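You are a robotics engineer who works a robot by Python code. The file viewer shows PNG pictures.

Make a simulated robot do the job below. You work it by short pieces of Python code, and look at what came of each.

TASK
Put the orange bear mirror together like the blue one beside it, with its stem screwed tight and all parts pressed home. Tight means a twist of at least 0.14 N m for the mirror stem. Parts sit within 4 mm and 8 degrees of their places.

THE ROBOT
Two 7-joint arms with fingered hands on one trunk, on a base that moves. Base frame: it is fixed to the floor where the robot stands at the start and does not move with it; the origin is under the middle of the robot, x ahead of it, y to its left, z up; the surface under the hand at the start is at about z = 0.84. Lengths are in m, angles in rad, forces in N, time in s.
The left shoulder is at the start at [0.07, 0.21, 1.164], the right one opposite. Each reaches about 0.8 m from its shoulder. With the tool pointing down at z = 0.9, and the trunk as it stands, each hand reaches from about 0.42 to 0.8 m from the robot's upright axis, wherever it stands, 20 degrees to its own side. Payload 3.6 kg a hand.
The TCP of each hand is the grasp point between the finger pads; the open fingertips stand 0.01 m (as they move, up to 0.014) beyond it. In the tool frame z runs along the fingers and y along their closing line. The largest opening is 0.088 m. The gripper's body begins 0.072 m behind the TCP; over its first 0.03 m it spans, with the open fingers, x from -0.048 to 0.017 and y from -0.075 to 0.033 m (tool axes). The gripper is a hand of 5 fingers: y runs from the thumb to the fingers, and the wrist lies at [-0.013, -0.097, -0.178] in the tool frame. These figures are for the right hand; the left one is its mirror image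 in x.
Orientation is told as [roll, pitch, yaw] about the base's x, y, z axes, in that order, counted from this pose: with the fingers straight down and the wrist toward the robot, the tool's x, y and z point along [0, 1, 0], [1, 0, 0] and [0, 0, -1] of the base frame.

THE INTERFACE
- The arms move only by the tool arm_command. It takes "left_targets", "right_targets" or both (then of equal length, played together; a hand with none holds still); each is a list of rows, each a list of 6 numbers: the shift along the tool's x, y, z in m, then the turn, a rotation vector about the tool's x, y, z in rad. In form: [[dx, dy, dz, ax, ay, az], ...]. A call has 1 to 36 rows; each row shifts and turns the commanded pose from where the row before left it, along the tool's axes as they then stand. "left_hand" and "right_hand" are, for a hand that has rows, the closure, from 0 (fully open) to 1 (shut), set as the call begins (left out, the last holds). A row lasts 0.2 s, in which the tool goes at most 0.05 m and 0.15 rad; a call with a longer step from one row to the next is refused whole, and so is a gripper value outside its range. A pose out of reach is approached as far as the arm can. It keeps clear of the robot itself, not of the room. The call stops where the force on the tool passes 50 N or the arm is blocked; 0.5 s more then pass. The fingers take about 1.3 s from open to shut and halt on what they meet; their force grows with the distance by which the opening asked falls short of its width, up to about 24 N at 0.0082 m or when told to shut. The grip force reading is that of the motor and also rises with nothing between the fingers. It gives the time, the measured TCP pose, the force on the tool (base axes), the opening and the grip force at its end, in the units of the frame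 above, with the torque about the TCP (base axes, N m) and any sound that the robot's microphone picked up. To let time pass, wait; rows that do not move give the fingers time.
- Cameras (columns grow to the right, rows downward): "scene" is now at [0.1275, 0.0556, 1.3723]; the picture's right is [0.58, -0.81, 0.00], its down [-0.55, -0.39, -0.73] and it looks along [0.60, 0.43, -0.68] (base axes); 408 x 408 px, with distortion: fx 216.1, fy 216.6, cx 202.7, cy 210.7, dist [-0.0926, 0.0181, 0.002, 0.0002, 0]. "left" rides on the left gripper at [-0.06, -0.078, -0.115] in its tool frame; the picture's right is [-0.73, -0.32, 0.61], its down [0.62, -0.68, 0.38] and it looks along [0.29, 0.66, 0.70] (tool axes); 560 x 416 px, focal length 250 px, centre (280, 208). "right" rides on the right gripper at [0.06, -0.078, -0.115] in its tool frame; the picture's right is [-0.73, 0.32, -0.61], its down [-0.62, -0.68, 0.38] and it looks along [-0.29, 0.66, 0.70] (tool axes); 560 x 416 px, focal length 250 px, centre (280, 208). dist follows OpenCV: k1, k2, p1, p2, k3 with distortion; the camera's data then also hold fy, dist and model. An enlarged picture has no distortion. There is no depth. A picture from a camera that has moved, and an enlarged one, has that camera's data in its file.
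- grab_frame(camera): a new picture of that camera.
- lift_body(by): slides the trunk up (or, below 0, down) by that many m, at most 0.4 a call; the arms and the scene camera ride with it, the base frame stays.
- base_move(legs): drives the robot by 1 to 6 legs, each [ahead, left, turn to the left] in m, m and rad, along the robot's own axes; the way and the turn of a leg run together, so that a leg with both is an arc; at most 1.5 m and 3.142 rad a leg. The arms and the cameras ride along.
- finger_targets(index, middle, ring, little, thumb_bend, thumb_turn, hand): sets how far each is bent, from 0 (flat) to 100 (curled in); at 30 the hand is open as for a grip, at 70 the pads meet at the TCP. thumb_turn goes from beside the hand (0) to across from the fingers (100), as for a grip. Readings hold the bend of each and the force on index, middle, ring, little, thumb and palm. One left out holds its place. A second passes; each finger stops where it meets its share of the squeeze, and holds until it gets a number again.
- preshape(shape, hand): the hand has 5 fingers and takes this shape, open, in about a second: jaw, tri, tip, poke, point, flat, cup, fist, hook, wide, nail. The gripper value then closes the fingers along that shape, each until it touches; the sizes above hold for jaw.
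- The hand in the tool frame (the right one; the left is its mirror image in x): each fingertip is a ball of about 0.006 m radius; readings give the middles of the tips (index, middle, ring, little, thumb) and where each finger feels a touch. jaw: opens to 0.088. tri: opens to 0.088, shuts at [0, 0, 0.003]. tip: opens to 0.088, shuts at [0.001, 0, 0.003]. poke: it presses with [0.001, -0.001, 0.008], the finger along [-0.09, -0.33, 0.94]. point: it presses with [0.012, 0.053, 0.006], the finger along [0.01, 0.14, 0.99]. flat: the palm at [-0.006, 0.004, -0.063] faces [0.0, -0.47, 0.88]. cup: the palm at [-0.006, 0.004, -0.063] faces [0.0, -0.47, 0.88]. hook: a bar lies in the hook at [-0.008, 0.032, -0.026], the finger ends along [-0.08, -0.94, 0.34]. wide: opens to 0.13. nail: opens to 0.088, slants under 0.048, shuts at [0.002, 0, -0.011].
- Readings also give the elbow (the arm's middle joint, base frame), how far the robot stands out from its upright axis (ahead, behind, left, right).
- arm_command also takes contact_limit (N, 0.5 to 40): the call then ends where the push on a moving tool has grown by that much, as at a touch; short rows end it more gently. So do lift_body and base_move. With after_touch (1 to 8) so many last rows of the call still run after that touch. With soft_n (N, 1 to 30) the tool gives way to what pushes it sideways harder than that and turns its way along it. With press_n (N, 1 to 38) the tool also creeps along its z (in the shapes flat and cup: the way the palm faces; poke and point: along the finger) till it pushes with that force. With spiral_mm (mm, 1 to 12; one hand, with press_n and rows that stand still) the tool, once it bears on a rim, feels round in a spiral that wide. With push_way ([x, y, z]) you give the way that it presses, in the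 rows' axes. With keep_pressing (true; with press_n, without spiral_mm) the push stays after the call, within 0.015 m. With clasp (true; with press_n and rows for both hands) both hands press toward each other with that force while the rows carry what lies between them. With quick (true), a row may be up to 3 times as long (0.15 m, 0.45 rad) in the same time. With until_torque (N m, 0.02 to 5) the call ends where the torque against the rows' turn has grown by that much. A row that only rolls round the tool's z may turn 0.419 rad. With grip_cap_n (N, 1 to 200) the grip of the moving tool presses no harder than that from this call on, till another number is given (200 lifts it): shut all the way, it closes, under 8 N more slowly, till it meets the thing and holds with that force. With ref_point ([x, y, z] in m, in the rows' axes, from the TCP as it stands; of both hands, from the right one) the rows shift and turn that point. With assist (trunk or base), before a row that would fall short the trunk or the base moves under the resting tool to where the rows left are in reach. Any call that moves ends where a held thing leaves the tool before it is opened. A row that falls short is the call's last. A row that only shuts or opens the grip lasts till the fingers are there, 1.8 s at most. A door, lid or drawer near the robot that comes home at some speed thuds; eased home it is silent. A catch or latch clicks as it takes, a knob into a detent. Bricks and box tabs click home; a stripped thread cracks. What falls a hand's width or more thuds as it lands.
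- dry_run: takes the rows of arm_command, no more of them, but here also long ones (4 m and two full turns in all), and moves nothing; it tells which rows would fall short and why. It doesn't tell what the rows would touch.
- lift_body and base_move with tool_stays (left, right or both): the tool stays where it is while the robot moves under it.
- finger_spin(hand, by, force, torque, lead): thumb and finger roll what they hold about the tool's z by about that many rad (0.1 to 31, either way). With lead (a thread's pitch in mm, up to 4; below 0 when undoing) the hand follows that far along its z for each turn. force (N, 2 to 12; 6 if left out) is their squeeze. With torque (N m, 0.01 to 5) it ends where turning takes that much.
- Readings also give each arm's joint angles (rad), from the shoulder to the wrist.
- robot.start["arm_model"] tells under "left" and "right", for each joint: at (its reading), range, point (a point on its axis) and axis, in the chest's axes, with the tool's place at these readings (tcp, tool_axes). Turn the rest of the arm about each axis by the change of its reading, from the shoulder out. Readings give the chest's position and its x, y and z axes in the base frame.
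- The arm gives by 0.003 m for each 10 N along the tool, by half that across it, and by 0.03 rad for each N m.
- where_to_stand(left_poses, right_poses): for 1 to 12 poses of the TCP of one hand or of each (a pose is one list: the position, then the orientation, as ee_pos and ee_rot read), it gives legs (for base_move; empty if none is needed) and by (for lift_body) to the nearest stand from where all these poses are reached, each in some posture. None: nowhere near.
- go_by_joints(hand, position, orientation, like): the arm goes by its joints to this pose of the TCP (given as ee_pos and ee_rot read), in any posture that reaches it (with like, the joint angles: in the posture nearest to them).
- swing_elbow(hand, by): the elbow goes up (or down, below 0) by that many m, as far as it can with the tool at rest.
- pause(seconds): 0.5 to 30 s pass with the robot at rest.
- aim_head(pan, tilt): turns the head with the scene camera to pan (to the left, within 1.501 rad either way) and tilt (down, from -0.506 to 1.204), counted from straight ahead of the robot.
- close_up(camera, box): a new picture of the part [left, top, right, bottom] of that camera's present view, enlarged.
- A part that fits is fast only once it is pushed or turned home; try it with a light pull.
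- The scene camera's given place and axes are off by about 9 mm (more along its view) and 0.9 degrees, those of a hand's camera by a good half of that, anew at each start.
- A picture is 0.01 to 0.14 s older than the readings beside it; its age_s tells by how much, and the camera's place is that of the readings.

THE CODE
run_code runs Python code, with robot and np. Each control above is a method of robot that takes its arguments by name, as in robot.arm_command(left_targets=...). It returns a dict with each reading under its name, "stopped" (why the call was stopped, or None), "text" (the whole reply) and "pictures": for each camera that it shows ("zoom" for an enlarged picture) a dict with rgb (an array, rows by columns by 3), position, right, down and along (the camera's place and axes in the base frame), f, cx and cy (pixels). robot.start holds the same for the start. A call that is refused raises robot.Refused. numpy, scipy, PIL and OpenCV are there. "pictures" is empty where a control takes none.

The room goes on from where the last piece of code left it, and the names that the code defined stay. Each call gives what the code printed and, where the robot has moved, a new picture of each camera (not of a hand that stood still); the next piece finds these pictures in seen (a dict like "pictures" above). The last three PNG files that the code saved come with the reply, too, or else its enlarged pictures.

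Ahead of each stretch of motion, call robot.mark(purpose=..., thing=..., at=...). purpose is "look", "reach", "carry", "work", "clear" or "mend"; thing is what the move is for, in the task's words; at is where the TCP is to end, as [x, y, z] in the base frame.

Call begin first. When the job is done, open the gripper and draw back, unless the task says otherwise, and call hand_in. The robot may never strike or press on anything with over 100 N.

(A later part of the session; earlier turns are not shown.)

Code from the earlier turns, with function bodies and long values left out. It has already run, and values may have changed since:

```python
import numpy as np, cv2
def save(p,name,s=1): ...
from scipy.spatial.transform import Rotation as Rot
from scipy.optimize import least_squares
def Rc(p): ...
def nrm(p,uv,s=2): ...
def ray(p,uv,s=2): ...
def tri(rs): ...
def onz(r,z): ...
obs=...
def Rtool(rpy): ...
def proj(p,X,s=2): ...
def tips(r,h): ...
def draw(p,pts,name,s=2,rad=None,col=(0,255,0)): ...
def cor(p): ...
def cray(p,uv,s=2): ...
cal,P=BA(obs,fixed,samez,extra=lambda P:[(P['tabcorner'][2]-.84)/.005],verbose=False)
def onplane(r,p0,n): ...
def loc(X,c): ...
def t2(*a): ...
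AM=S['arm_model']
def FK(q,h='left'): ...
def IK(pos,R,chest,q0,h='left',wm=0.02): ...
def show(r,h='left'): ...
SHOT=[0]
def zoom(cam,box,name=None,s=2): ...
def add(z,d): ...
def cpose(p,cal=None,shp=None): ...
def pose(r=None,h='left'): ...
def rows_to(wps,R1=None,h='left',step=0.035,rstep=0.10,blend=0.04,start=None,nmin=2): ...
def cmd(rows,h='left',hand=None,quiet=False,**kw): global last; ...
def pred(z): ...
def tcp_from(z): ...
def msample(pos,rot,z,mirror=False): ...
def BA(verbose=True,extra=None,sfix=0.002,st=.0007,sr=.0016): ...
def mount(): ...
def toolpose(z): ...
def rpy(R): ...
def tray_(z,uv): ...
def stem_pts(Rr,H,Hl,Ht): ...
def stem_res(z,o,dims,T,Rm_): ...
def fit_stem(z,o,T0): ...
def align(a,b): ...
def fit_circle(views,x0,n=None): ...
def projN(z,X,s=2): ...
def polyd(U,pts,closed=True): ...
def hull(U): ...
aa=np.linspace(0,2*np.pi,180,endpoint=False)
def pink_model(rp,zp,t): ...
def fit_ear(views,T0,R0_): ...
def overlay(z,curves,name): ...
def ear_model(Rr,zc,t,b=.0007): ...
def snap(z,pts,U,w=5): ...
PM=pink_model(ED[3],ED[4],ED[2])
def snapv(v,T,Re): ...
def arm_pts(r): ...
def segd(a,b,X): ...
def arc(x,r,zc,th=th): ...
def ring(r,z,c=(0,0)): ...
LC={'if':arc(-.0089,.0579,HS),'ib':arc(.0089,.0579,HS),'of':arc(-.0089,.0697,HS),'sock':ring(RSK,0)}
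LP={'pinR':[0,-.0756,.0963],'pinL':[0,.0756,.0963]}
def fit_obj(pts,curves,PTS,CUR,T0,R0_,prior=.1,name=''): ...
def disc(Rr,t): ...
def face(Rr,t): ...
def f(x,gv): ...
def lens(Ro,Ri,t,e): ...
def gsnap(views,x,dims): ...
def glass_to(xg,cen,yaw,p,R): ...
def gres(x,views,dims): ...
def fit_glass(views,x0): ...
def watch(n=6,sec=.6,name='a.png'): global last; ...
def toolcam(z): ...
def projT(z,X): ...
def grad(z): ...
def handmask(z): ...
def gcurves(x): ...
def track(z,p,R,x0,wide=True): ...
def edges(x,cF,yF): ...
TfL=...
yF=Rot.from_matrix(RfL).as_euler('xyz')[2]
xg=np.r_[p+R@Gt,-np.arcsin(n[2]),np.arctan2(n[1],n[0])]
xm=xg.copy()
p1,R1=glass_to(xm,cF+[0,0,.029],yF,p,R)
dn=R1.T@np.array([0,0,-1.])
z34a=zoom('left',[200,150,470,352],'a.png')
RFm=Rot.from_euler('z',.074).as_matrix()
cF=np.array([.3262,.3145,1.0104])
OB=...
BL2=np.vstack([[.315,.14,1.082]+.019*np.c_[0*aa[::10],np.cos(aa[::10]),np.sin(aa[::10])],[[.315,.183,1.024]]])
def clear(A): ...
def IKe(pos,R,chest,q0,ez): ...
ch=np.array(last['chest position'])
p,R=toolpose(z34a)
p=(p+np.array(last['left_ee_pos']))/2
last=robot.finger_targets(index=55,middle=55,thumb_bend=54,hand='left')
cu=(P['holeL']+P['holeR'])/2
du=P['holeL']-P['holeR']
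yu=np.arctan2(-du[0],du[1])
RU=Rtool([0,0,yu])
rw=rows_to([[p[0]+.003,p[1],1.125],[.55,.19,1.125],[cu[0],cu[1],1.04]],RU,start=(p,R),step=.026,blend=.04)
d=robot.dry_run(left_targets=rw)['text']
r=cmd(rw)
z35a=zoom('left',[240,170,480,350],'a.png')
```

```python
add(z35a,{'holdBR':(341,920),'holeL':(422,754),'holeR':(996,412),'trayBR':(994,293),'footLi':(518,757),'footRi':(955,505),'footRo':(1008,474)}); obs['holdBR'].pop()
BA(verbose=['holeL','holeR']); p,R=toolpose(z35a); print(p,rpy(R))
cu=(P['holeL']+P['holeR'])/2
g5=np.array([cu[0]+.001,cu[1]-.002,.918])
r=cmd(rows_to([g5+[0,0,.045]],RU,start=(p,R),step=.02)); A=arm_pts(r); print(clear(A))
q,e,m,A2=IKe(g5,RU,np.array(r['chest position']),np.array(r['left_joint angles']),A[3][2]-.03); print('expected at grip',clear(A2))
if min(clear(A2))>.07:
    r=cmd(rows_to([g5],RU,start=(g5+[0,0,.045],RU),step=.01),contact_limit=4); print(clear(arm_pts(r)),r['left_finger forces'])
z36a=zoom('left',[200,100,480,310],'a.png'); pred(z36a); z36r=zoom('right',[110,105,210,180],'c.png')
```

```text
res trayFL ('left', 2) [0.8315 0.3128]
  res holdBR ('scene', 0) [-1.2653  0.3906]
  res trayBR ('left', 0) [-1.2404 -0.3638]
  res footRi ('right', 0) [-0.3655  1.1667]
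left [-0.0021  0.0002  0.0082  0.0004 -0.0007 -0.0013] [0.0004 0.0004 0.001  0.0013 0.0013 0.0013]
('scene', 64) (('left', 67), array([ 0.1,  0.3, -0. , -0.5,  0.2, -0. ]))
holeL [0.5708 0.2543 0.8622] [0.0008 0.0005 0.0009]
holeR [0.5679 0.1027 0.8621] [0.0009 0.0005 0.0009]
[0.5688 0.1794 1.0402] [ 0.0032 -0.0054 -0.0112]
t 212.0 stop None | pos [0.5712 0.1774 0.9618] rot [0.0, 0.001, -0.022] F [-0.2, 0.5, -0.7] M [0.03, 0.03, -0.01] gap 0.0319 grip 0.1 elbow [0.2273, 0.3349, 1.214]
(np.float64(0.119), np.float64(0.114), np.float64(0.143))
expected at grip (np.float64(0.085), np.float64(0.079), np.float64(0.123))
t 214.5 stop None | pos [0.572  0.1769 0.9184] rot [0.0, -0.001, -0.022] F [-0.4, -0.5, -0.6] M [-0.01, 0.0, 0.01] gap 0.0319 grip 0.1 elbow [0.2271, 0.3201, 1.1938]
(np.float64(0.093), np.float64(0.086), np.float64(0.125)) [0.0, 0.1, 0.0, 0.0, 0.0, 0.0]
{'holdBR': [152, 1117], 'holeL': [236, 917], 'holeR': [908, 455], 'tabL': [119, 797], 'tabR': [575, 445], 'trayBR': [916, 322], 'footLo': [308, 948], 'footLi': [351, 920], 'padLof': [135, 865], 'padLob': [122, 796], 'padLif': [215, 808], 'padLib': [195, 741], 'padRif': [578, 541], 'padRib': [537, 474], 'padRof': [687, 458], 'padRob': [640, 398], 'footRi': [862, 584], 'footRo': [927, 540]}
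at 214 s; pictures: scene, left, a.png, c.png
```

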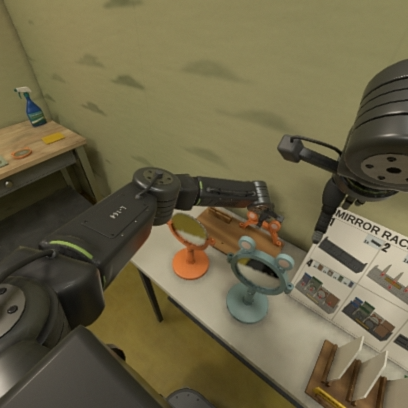

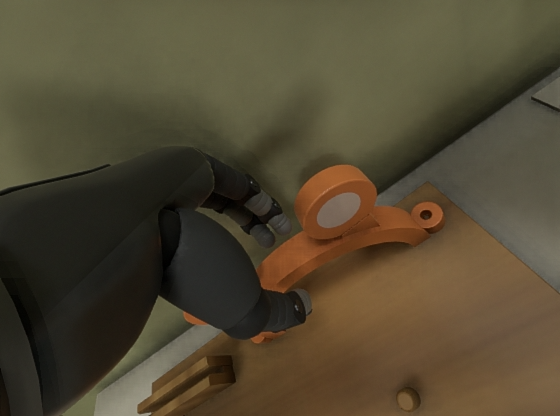

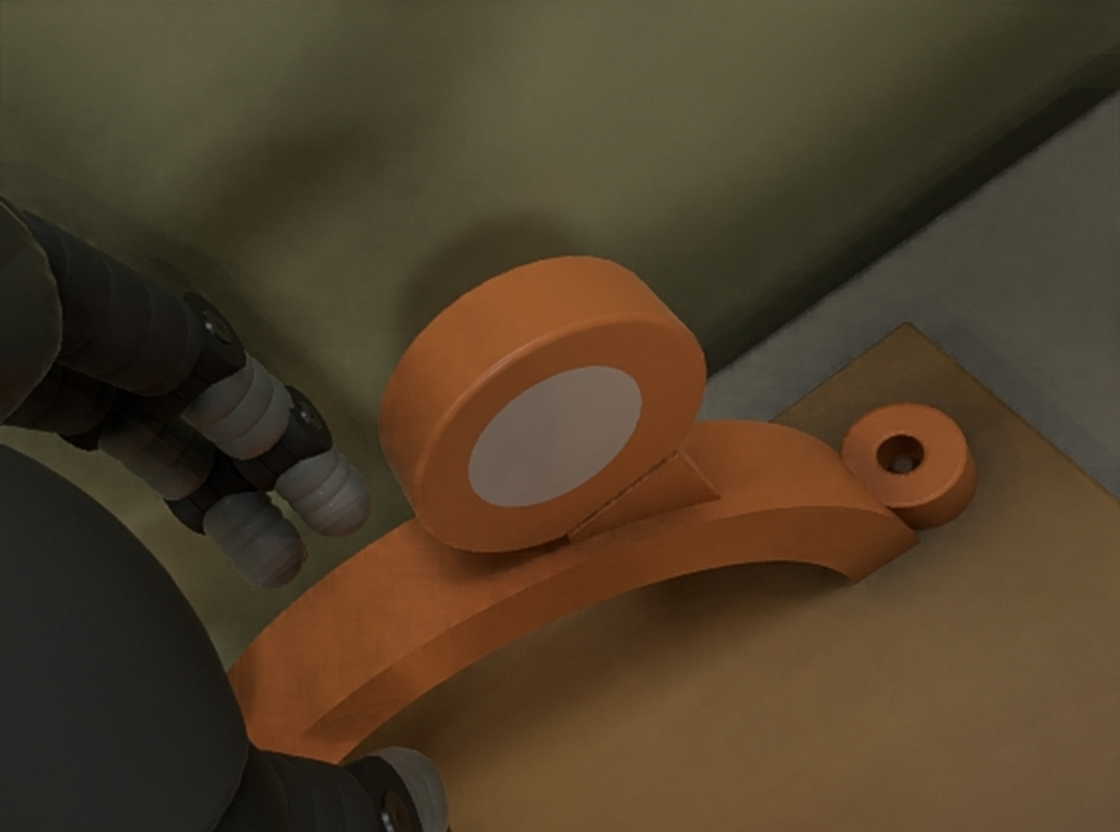

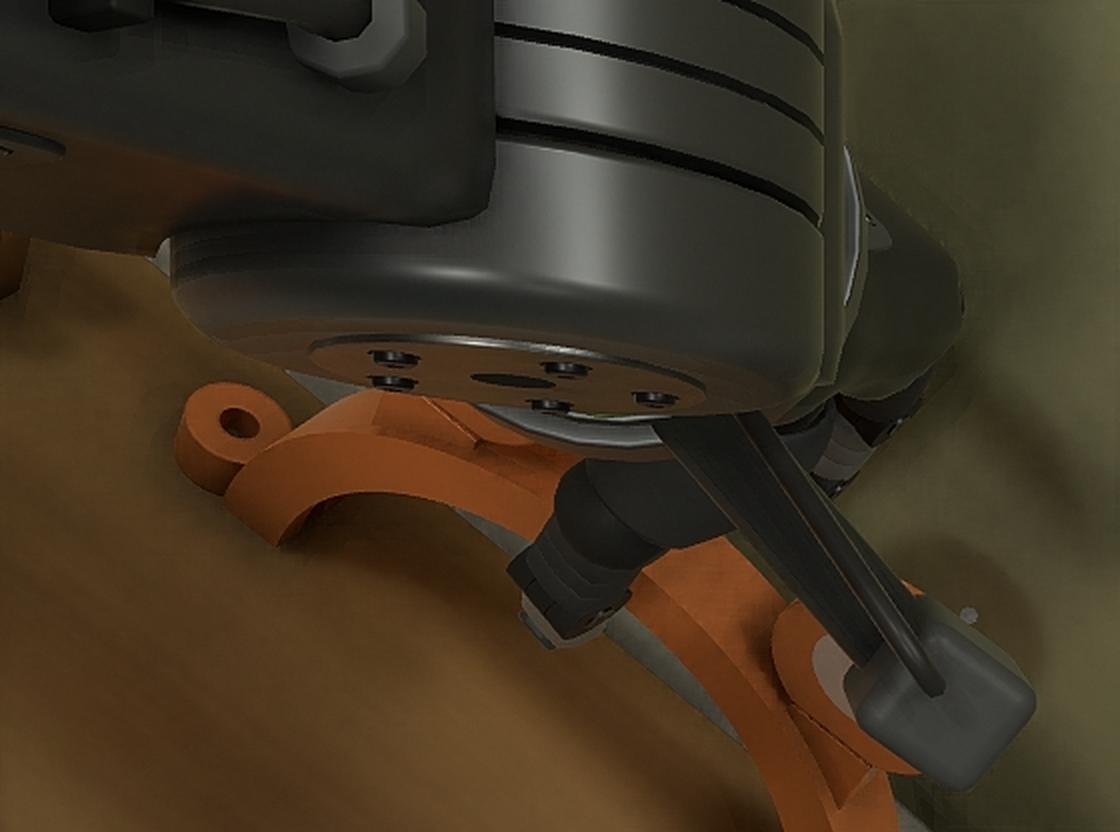

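```python
add(z36a,{'holeR':(900,454),'trayBR':(907,322),'footRi':(855,584),'footRo':(919,541)}); BA(verbose=False)
p,R=toolpose(z36a); print(p,rpy(R))
cu=(P['holeL']+P['holeR'])/2; Ru=Rot.from_euler('z',yu).as_matrix(); Tu=np.r_[cu[:2],P['trayFL'][2]]
for k in ('holeL','holeR','footLo','footLi','footRo','footRi','padLof','padLif','padRof','padRif'): print(k,Ru.T@(P[k]-Tu))
UP={'holeL':[0,.0757,.0118],'holeR':[0,-.0757,.0118],'Rfi':[-.0089,-.0579,0],'Rfo':[-.0089,-.0697,0],'Lfi':[-.0089,.0579,0],'Lfo':[-.0089,.0697,0]}
thu=np.linspace(0,np.pi,120)
UC={'if':arc(-.0089,.0579,0,thu),'of':arc(-.0089,.0697,0,thu),'ob':arc(.0089,.0697,0,thu),
    'pinkR':PM+[0,-.0429,.0621],'pinkL':PM+[0,.0429,.0621],'holeR':ring(.0032,.0118,(0,-.0757)),'holeL':ring(.0032,.0118,(0,.0757))}
u36={'if':[(345,755),(450,678),(560,615),(680,572),(780,562),(840,573)],'of':[(400,658),(500,602),(620,548),(740,512),(830,506),(890,517)],'ob':[(240,660),(310,590),(400,527)],'pinkR':[(468,475),(490,425),(550,380),(610,367),(641,400),(615,455),(550,497),(495,504)],'holeR':[(877,455),(900,435),(923,454),(900,474)]}
T,Rr=fit_obj([(z36a,{'holeR':(900,454),'Rfi':(855,584),'Rfo':(919,541)})],[(z36a,u36)],UP,UC,Tu,Ru,name='upper on tray'); print(Tu,yu,'bar centre in tool',R.T@(Tu+[0,0,.0638]-p))
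overlay(z36a,[projN(z36a,Tu+v@Ru.T) for v in UC.values()],'a.png')
last=robot.finger_targets(index=67,middle=68,thumb_bend=67,hand='left'); SHOT[0]+=1; show(last); print(last['left_fingertips'],last['left_finger forces'],last['left_bend'],last['left_touch'])
z37a=zoom('left',[200,100,480,310],'b.png')
```

```text
res trayFL ('left', 2) [0.8338 0.3166]
  res holdBR ('scene', 0) [-1.2683  0.3946]
  res trayBR ('left', 0) [-1.3015 -0.365 ]
  res footRi ('right', 0) [-0.3682  1.1819]
[0.5706 0.1769 0.9183] [ 0.0011 -0.0002 -0.0223]
holeL [-0.      0.0758  0.012 ]
holeR [ 0.     -0.0758  0.0119]
footLo [-0.0086  0.0698  0.0001]
footLi [-0.0086  0.0579  0.    ]
footRo [-0.0085 -0.0699  0.0001]
footRi [-0.0087 -0.0578  0.0002]
padLof [-0.0056  0.0517  0.063 ]
padLif [-0.0058  0.034   0.0628]
padRof [-0.0058 -0.0516  0.063 ]
padRif [-0.006  -0.0342  0.0628]
upper on tray T [0.5678 0.1786 0.8511] rpy [-0.0002  0.0195 -0.0011] rms 1.64 sd [0.0004 0.0002 0.0008 0.0033 0.0042 0.0043]
[0.5694 0.1785 0.8503] -0.01873930480872002 bar centre in tool [ 0.0016 -0.0012  0.0041]
t 215.8 stop None | pos [0.5721 0.1772 0.9183] rot [-0.001, -0.003, -0.023] F [0.1, -0.9, 0.9] M [-0.02, -0.03, -0.05] gap 0.0114 grip 12.2 elbow [0.2271, 0.3201, 1.1938]
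[[-0.0049, 0.0087, 0.003], [0.0106, 0.0074, 0.004], [0.0209, -0.0039, -0.0557], [0.0312, -0.0045, -0.0593], [0.001, -0.0174, 0.0035]] [5.1, 7.0, 0.0, 0.1, 12.0, 0.0] [68.0, 68.0, 100.0, 100.0, 69.0, 100.0] [[-0.0055, 0.0039, 0.0045], [0.0094, 0.0044, 0.0046], None, None, [0.0018, -0.0142, 0.0046]]
at 216 s; pictures: scene, left, a.png, b.png
```

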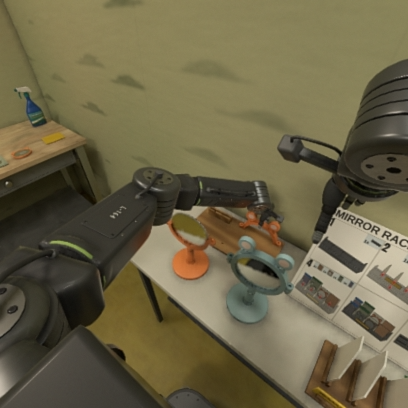

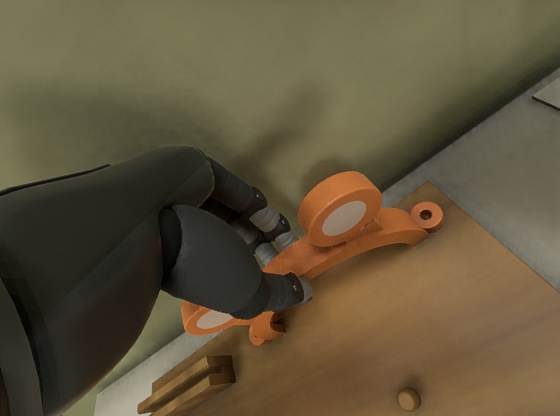

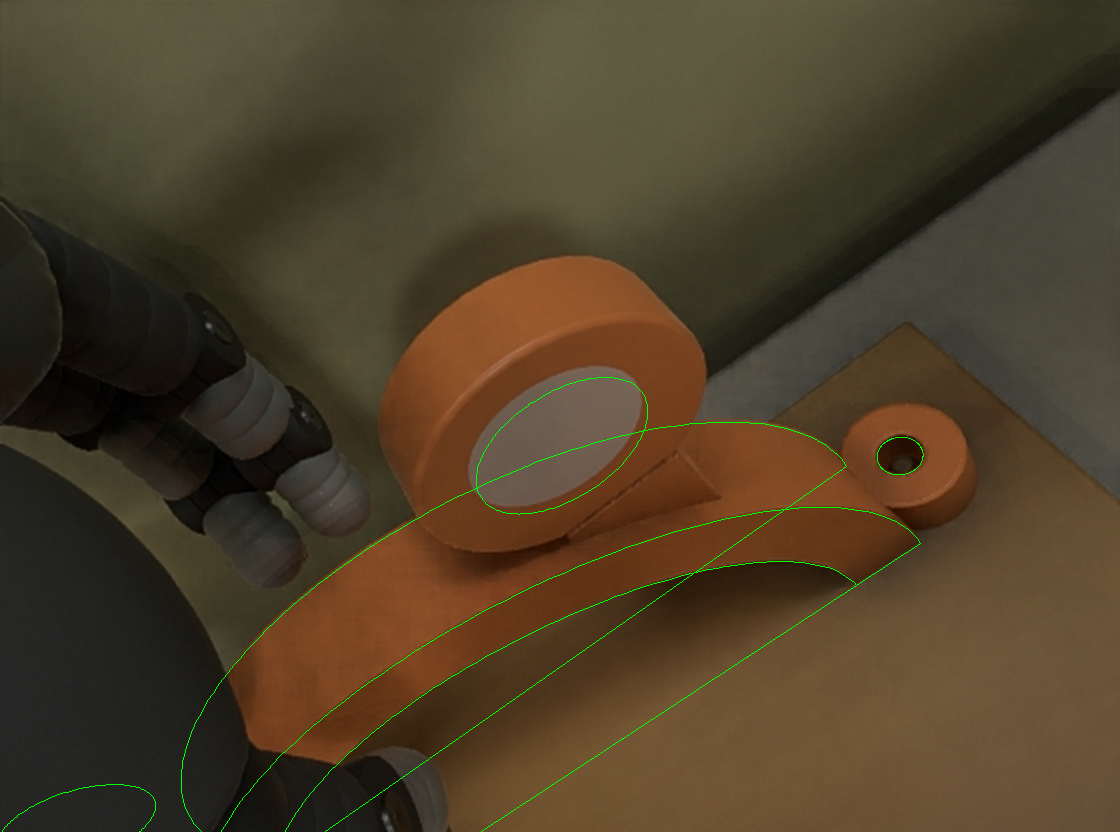

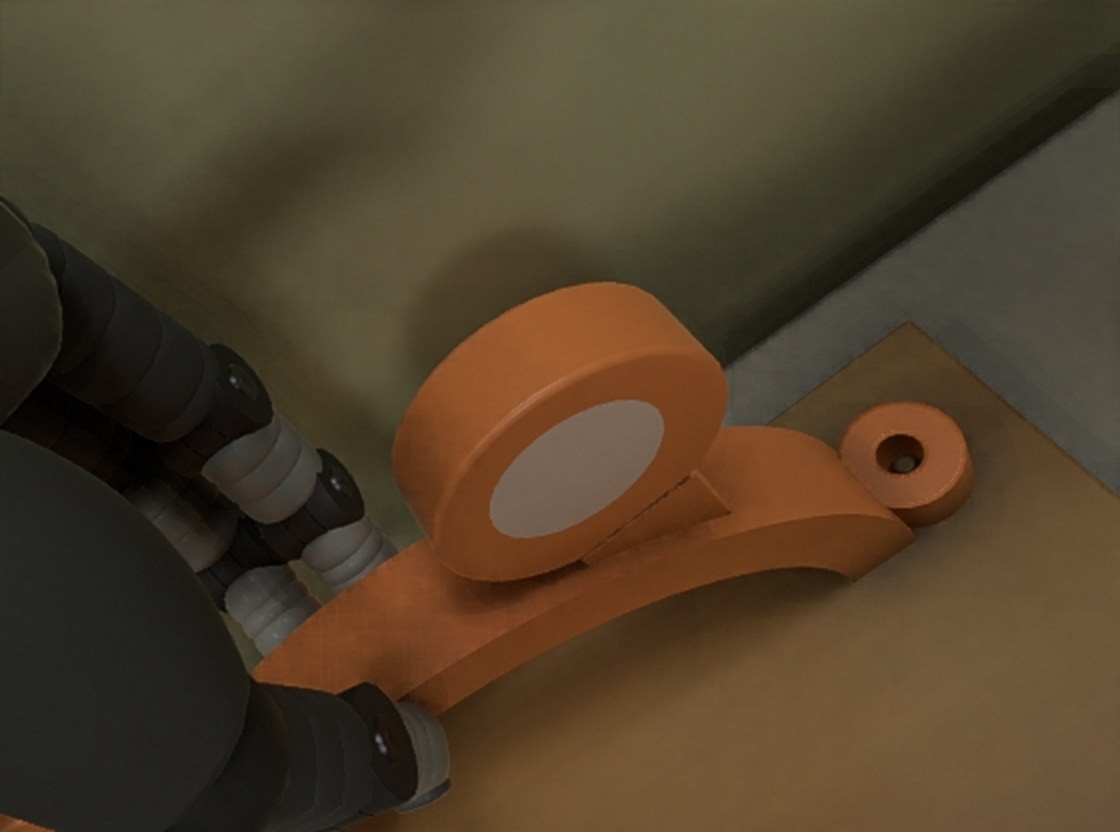

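```python
s=least_squares(lambda x:polyd(projN(z36a,Tu+(PM+[x[0],-.0429+x[1],.063])@Ru.T),u36['pinkR']),[0,0],x_scale=.001); print(s.x,s.fun.round(1))
UC['pinkR']=PM+[s.x[0],-.0429+s.x[1],.063]; UC['pinkL']=PM+[0,.0429,.063]
robot.mark(purpose='carry',thing='upper frame half',at=[0.331,0.313,1.079])
RU2=Rtool([0,0.03,.074])
rw=rows_to([[p[0],p[1],1.03],[.50,.29,1.14],[.331,.313,1.14],[.331,.313,1.113]],RU2,start=(p,R),step=.022,blend=.05)
d=robot.dry_run(left_targets=rw)['text']; print(len(rw),d)
assert d.startswith('every')
r=cmd(rw); print(r['left_fingertips'],r['left_finger forces'])
z38a=zoom('left',[200,130,500,355],'a.png'); z38b=zoom('left',[370,165,490,255],'b.png'); z38t=zoom('scene',[150,180,235,265],'c.png')
```

```text
[ 0.0009 -0.0001] [-1.3  1.3  1.2 -1.9 -0.2  0.4  1.1 -1. ]
30 every row is in reach
left fingertips at the last pose, as now bent (base frame): [[0.34, 0.309, 1.109], [0.338, 0.324, 1.108], [0.328, 0.335, 1.168], [0.326, 0.344, 1.172], [0.314, 0.313, 1.109]]
t 222.1 stop None | pos [0.3317 0.3148 1.1143] rot [-0.003, 0.032, 0.077] F [0.7, 0.2, 0.0] M [0.02, 0.02, -0.01] gap 0.0114 grip 12.0 elbow [0.0187, 0.513, 1.2743]
[[-0.0059, 0.0085, 0.0045], [0.0105, 0.0074, 0.0028], [0.0209, -0.0039, -0.0557], [0.0312, -0.0045, -0.0593], [-0.0008, -0.0169, 0.0043]] [5.9, 5.8, 0.0, 0.1, 11.8, 0.0]
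at 222 s; pictures: scene, left, a.png, b.png, c.png
```

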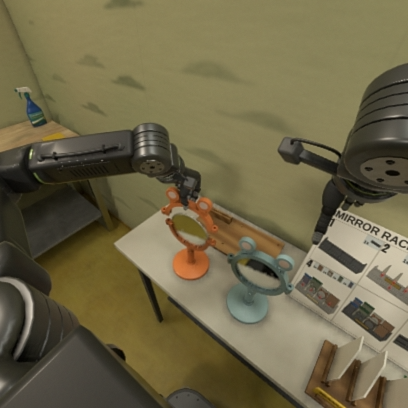

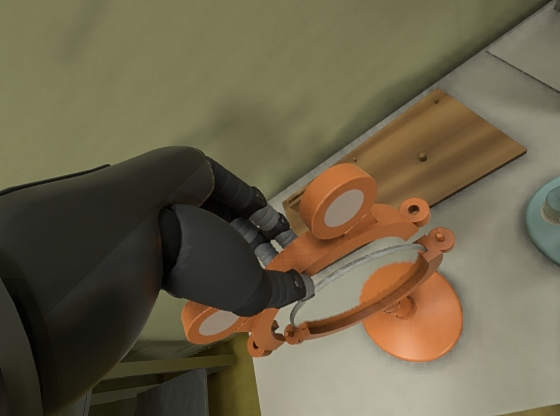

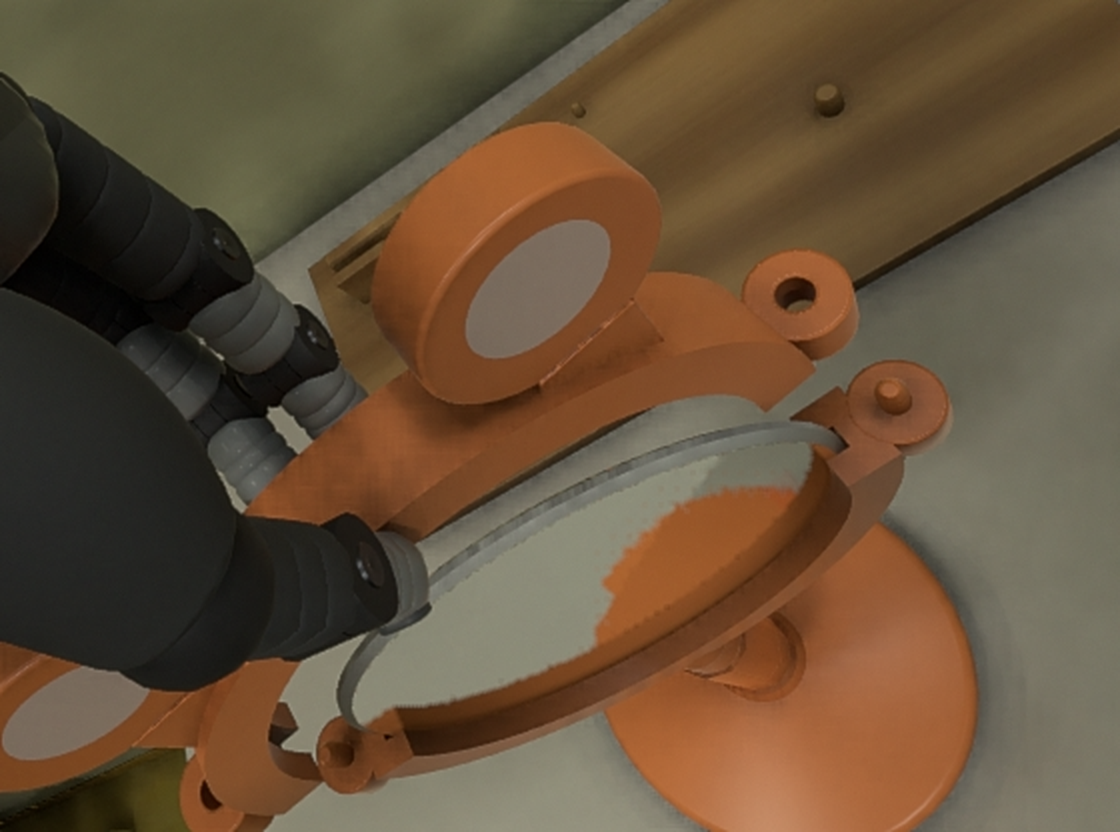

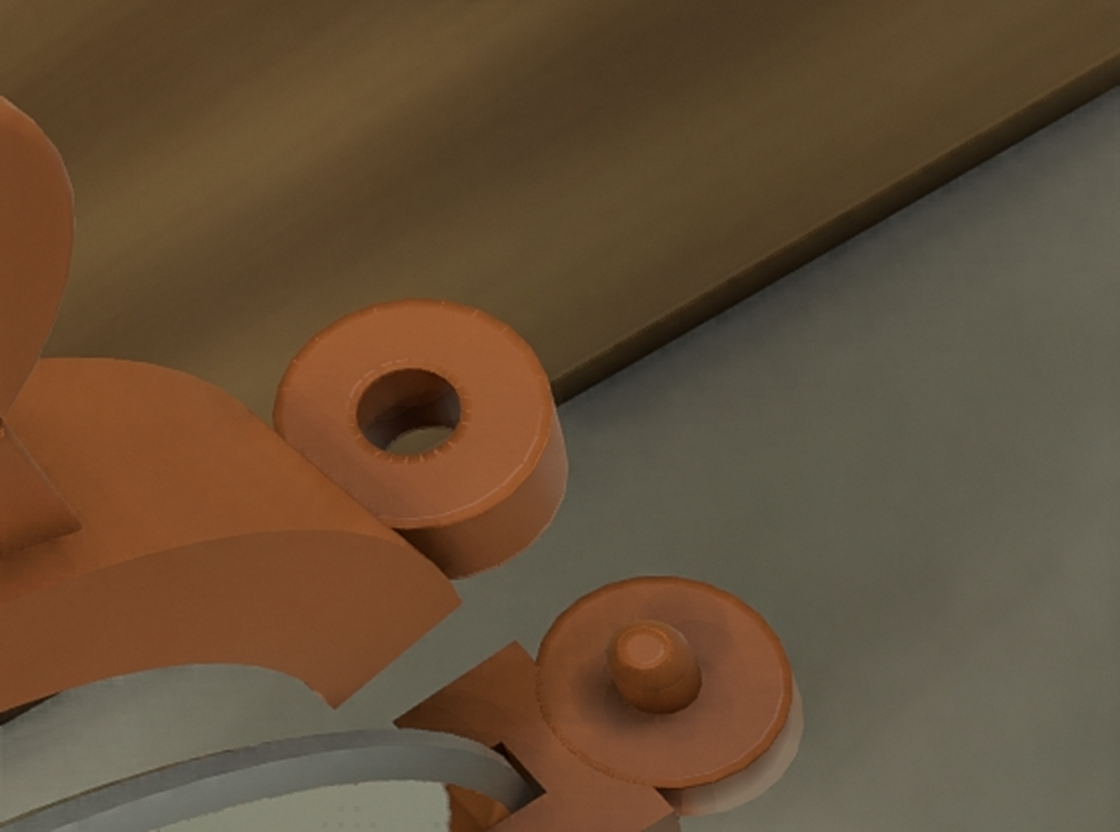

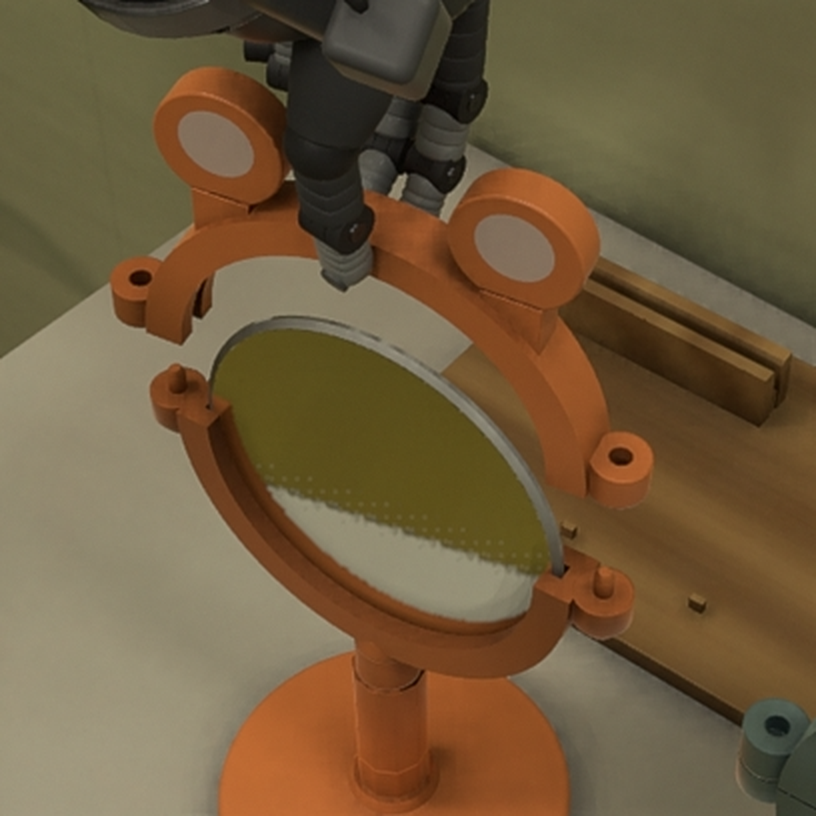

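```python
z38c=zoom('left',[225,300,330,379],'a.png'); z38d=zoom('left',[370,195,475,274],'b.png'); z38e=zoom('left',[400,60,560,180],'c.png'); pred(z38e); pred(z38a)
```

```text
{'pinR': [498, 108], 'holeR': [255, 259], 'tabR': [56, 174], 'trayBR': [270, 190], 'trayFR': [887, 622], 'padRif': [46, 248], 'padRib': [15, 220], 'padRof': [123, 188], 'padRob': [91, 163], 'footRi': [211, 366], 'footRo': [261, 330], 'lowRif': [431, 246], 'lowRib': [360, 199], 'lowRof': [503, 196], 'lowRob': [427, 149]}
{'stem_tip': [359, 405], 'trayFL': [408, 538], 'holdBL': [364, 305], 'holdBR': [520, 195], 'ear1': [542, 379], 'ear2': [667, 302], 'pinL': [583, 104], 'holeL': [569, 102], 'stud': [741, 647], 'tabcorner': [125, 357], 'footLo': [598, 117], 'footLi': [619, 102], 'padLof': [577, 14], 'holdTR': [496, 170], 'lowLif': [646, 101], 'lowLib': [623, 71], 'lowLof': [618, 121], 'lowLob': [595, 91]}
at 222 s; pictures: a.png, b.png, c.png
```

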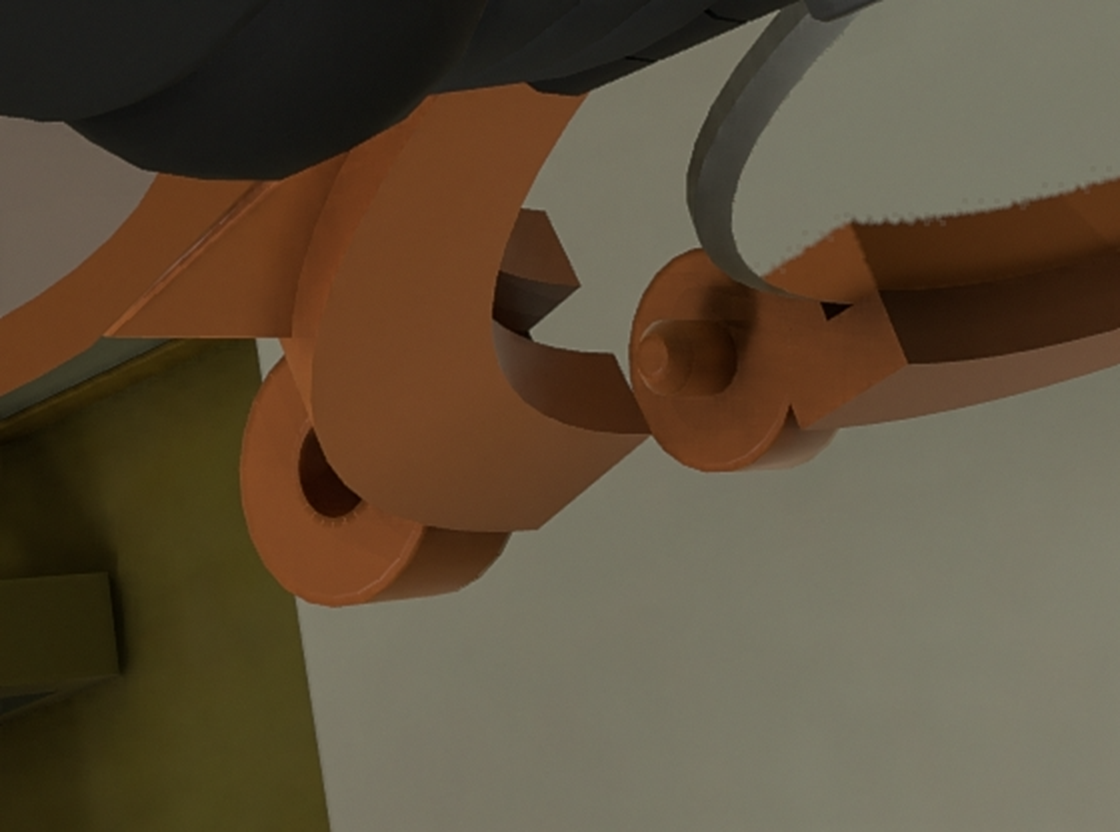

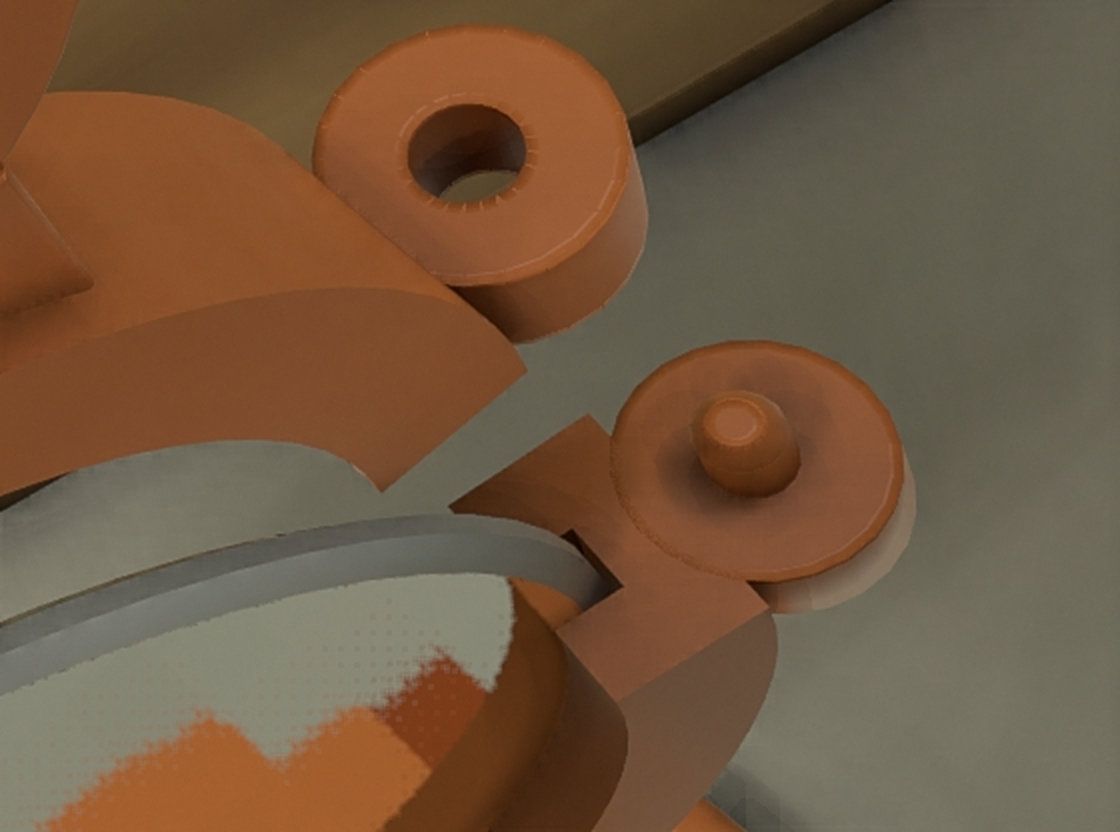

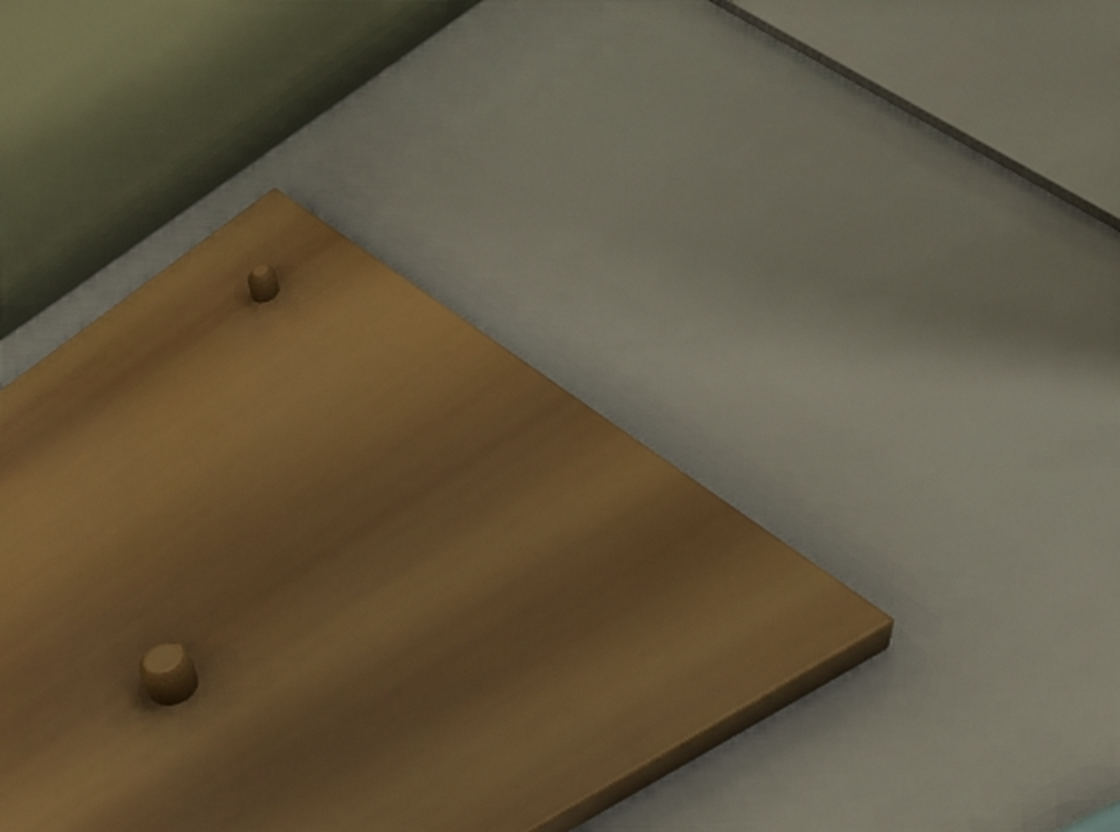

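```python
add(z38e,{'trayBR':(275,188),'trayFR':(893,620)}); add(z38t,{'holdBR':(761,426),'holdTR':(770,376)}); BA(verbose=False)
p,R=toolpose(z38a); print(p,rpy(R))
UP.update({'Lg_if':[-.0027,.0578,0],'Lg_ib':[.0027,.0578,0],'Lbi':[.0089,.0579,0]})
fL=[(z38d,{'pinR':(735,420),'Rof':(770,609),'Rob':(589,414),'Rif':(616,701),'Rib':(450,508),'Rg_of':(624,586),'Rg_ob':(574,529)}),(z38c,{'Lif':(908,363),'Lof':(802,430),'pinL':(654,356),'Lg_of':(829,320)})]
TfL,RfL=fit_obj(fL,[(z38a,{'of':[(904,465),(885,510),(830,570),(740,628),(640,685),(540,730),(440,765)]})],LP,LC,TfL,Rot.from_euler('z',.074).as_matrix(),prior=.005,name='lower'); cF=TfL+RfL[:,2]*.0873; print(cF)
uP=[(z38d,{'holeR':(467,156),'Rfi':(383,492),'Rfo':(527,371)}),(z38c,{'Lfi':(650,435),'Lfo':(540,528),'Lg_if':(613,354),'Lg_ib':(579,286),'Lbi':(545,211)})]
uC=[(z38a,{'if':[(440,525),(540,457),(640,409),(710,395)],'of':[(420,497),(520,432),(620,378),(720,345)],'ob':[(270,483),(330,430),(400,378)],'pinkR':[(466,330),(490,278),(545,232),(585,220),(610,245),(590,297),(540,343),(495,358)]}),(z38c,{'if':[(560,140),(515,225),(494,310),(515,395),(580,428)],'of':[(312,380),(340,475),(420,523)]})]
Tu2,Ru2=fit_obj(uP,uC,UP,UC,cF+[0,0,.035],Rot.from_euler('z',.074).as_matrix(),name='upper')
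def rel(Tu2,Ru2,cF,RfL):
    for sy in (1,-1): print(' hole vs pin',np.round((RfL.T@(Tu2+Ru2@[0,sy*.0757,0]-cF)-[0,sy*.0757,0])*1000,1))
    print(' rel rpy',Rot.from_matrix(RfL.T@Ru2).as_euler('xyz'))
rel(Tu2,Ru2,cF,RfL)
TfS,RfS=fit_obj([(z38t,{'pinL':(177,368),'Lif':(208,427),'Lof':(180,412),'pinR':(603,570),'Rif':(534,585),'Rof':(569,603),'Rg_of':(560,578),'Rg_ob':(569,567)})],[],LP,LC,TfL,RfL,prior=.003,name='lower scene')
TuS,RuS=fit_obj([(z38t,{'holeL':(141,277),'holeR':(621,456),'Lfi':(182,343),'Lfo':(147,331),'Rfi':(548,484),'Rfo':(586,497)})],[(z38t,{'pinkR':[(475,235),(495,214),(535,225),(554,260),(530,281),(490,265)],'pinkL':[(178,132),(200,112),(240,128),(254,158),(230,177),(192,162)]})],UP,UC,Tu2,Ru2,name='upper scene')
rel(TuS,RuS,TfS+RfS[:,2]*.0873,RfS)
```

```text
res trayFL ('left', 2) [0.8342 0.3139]
  res holdBR ('scene', 0) [-1.2743  0.4017]
  res trayBR ('left', 0) [-1.2925 -0.3647]
  res footRi ('right', 0) [-0.368   1.1822]
[0.3327 0.3141 1.1133] [-0.0014  0.033   0.0757]
lower T [0.328  0.3141 0.9231] rpy [-0.0018 -0.0136  0.0736] rms 1.93 sd [0.0004 0.0006 0.0004 0.0068 0.0049 0.002 ]
[0.3268 0.3142 1.0104]
upper T [0.3296 0.3178 1.0454] rpy [ 0.0506 -0.0357  0.2   ] rms 1.2 sd [0.0001 0.0001 0.0001 0.0017 0.0016 0.0008]
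 hole vs pin [-6.2  2.6 39. ]
 hole vs pin [13.1  4.1 30.8]
 rel rpy [ 0.054  -0.0225  0.1264]
lower scene T [0.3289 0.3154 0.9203] rpy [-0.0011 -0.0136  0.0732] rms 0.72 sd [0.0015 0.0014 0.0021 0.0052 0.006  0.0042]
upper scene T [0.3282 0.3172 1.0462] rpy [ 0.0469 -0.0309  0.1953] rms 1.16 sd [0.001  0.0009 0.0014 0.0043 0.0056 0.0049]
 hole vs pin [-8.1  1.1 42.3]
 hole vs pin [10.5  2.4 34.8]
 rel rpy [ 0.0496 -0.0176  0.122 ]
at 222 s; pictures: none, as the robot has not moved
```

```python
Ut=R.T@(Tu2-p); UR=R.T@Ru2
Rgoal=Rot.from_euler('z',.0736).as_matrix(); dR=Rgoal@Ru2.T
p1=cF+[0,0,.030]+dR@(p-Tu2); R1=dR@R; print(p1,rpy(R1))
r=cmd(rows_to([p1],R1,start=(p,R),step=.005,rstep=.035)); print(r['left_fingertips'],r['left_finger forces'])
z39c=zoom('left',[225,300,330,379],'a.png'); z39d=zoom('left',[370,195,475,274],'b.png'); z39t=zoom('scene',[150,180,235,265],'c.png'); z39a=zoom('left',[200,130,500,355]); z39e=zoom('left',[400,60,560,180])
```

```text
[0.3317 0.3137 1.1083] [-0.0561  0.0621 -0.0542]
t 223.6 stop None | pos [0.3317 0.314  1.1085] rot [-0.055, 0.057, -0.051] F [-0.3, 0.4, -1.2] M [-0.04, -0.03, -0.01] gap 0.0114 grip 11.4 elbow [0.0087, 0.5138, 1.2768]
[[-0.0059, 0.0085, 0.0045], [0.0105, 0.0074, 0.0028], [0.0209, -0.0039, -0.0557], [0.0312, -0.0045, -0.0593], [-0.0008, -0.0169, 0.0043]] [5.9, 5.9, 0.0, 0.0, 11.8, 0.0]
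at 224 s; pictures: scene, left, a.png, b.png, c.png
```

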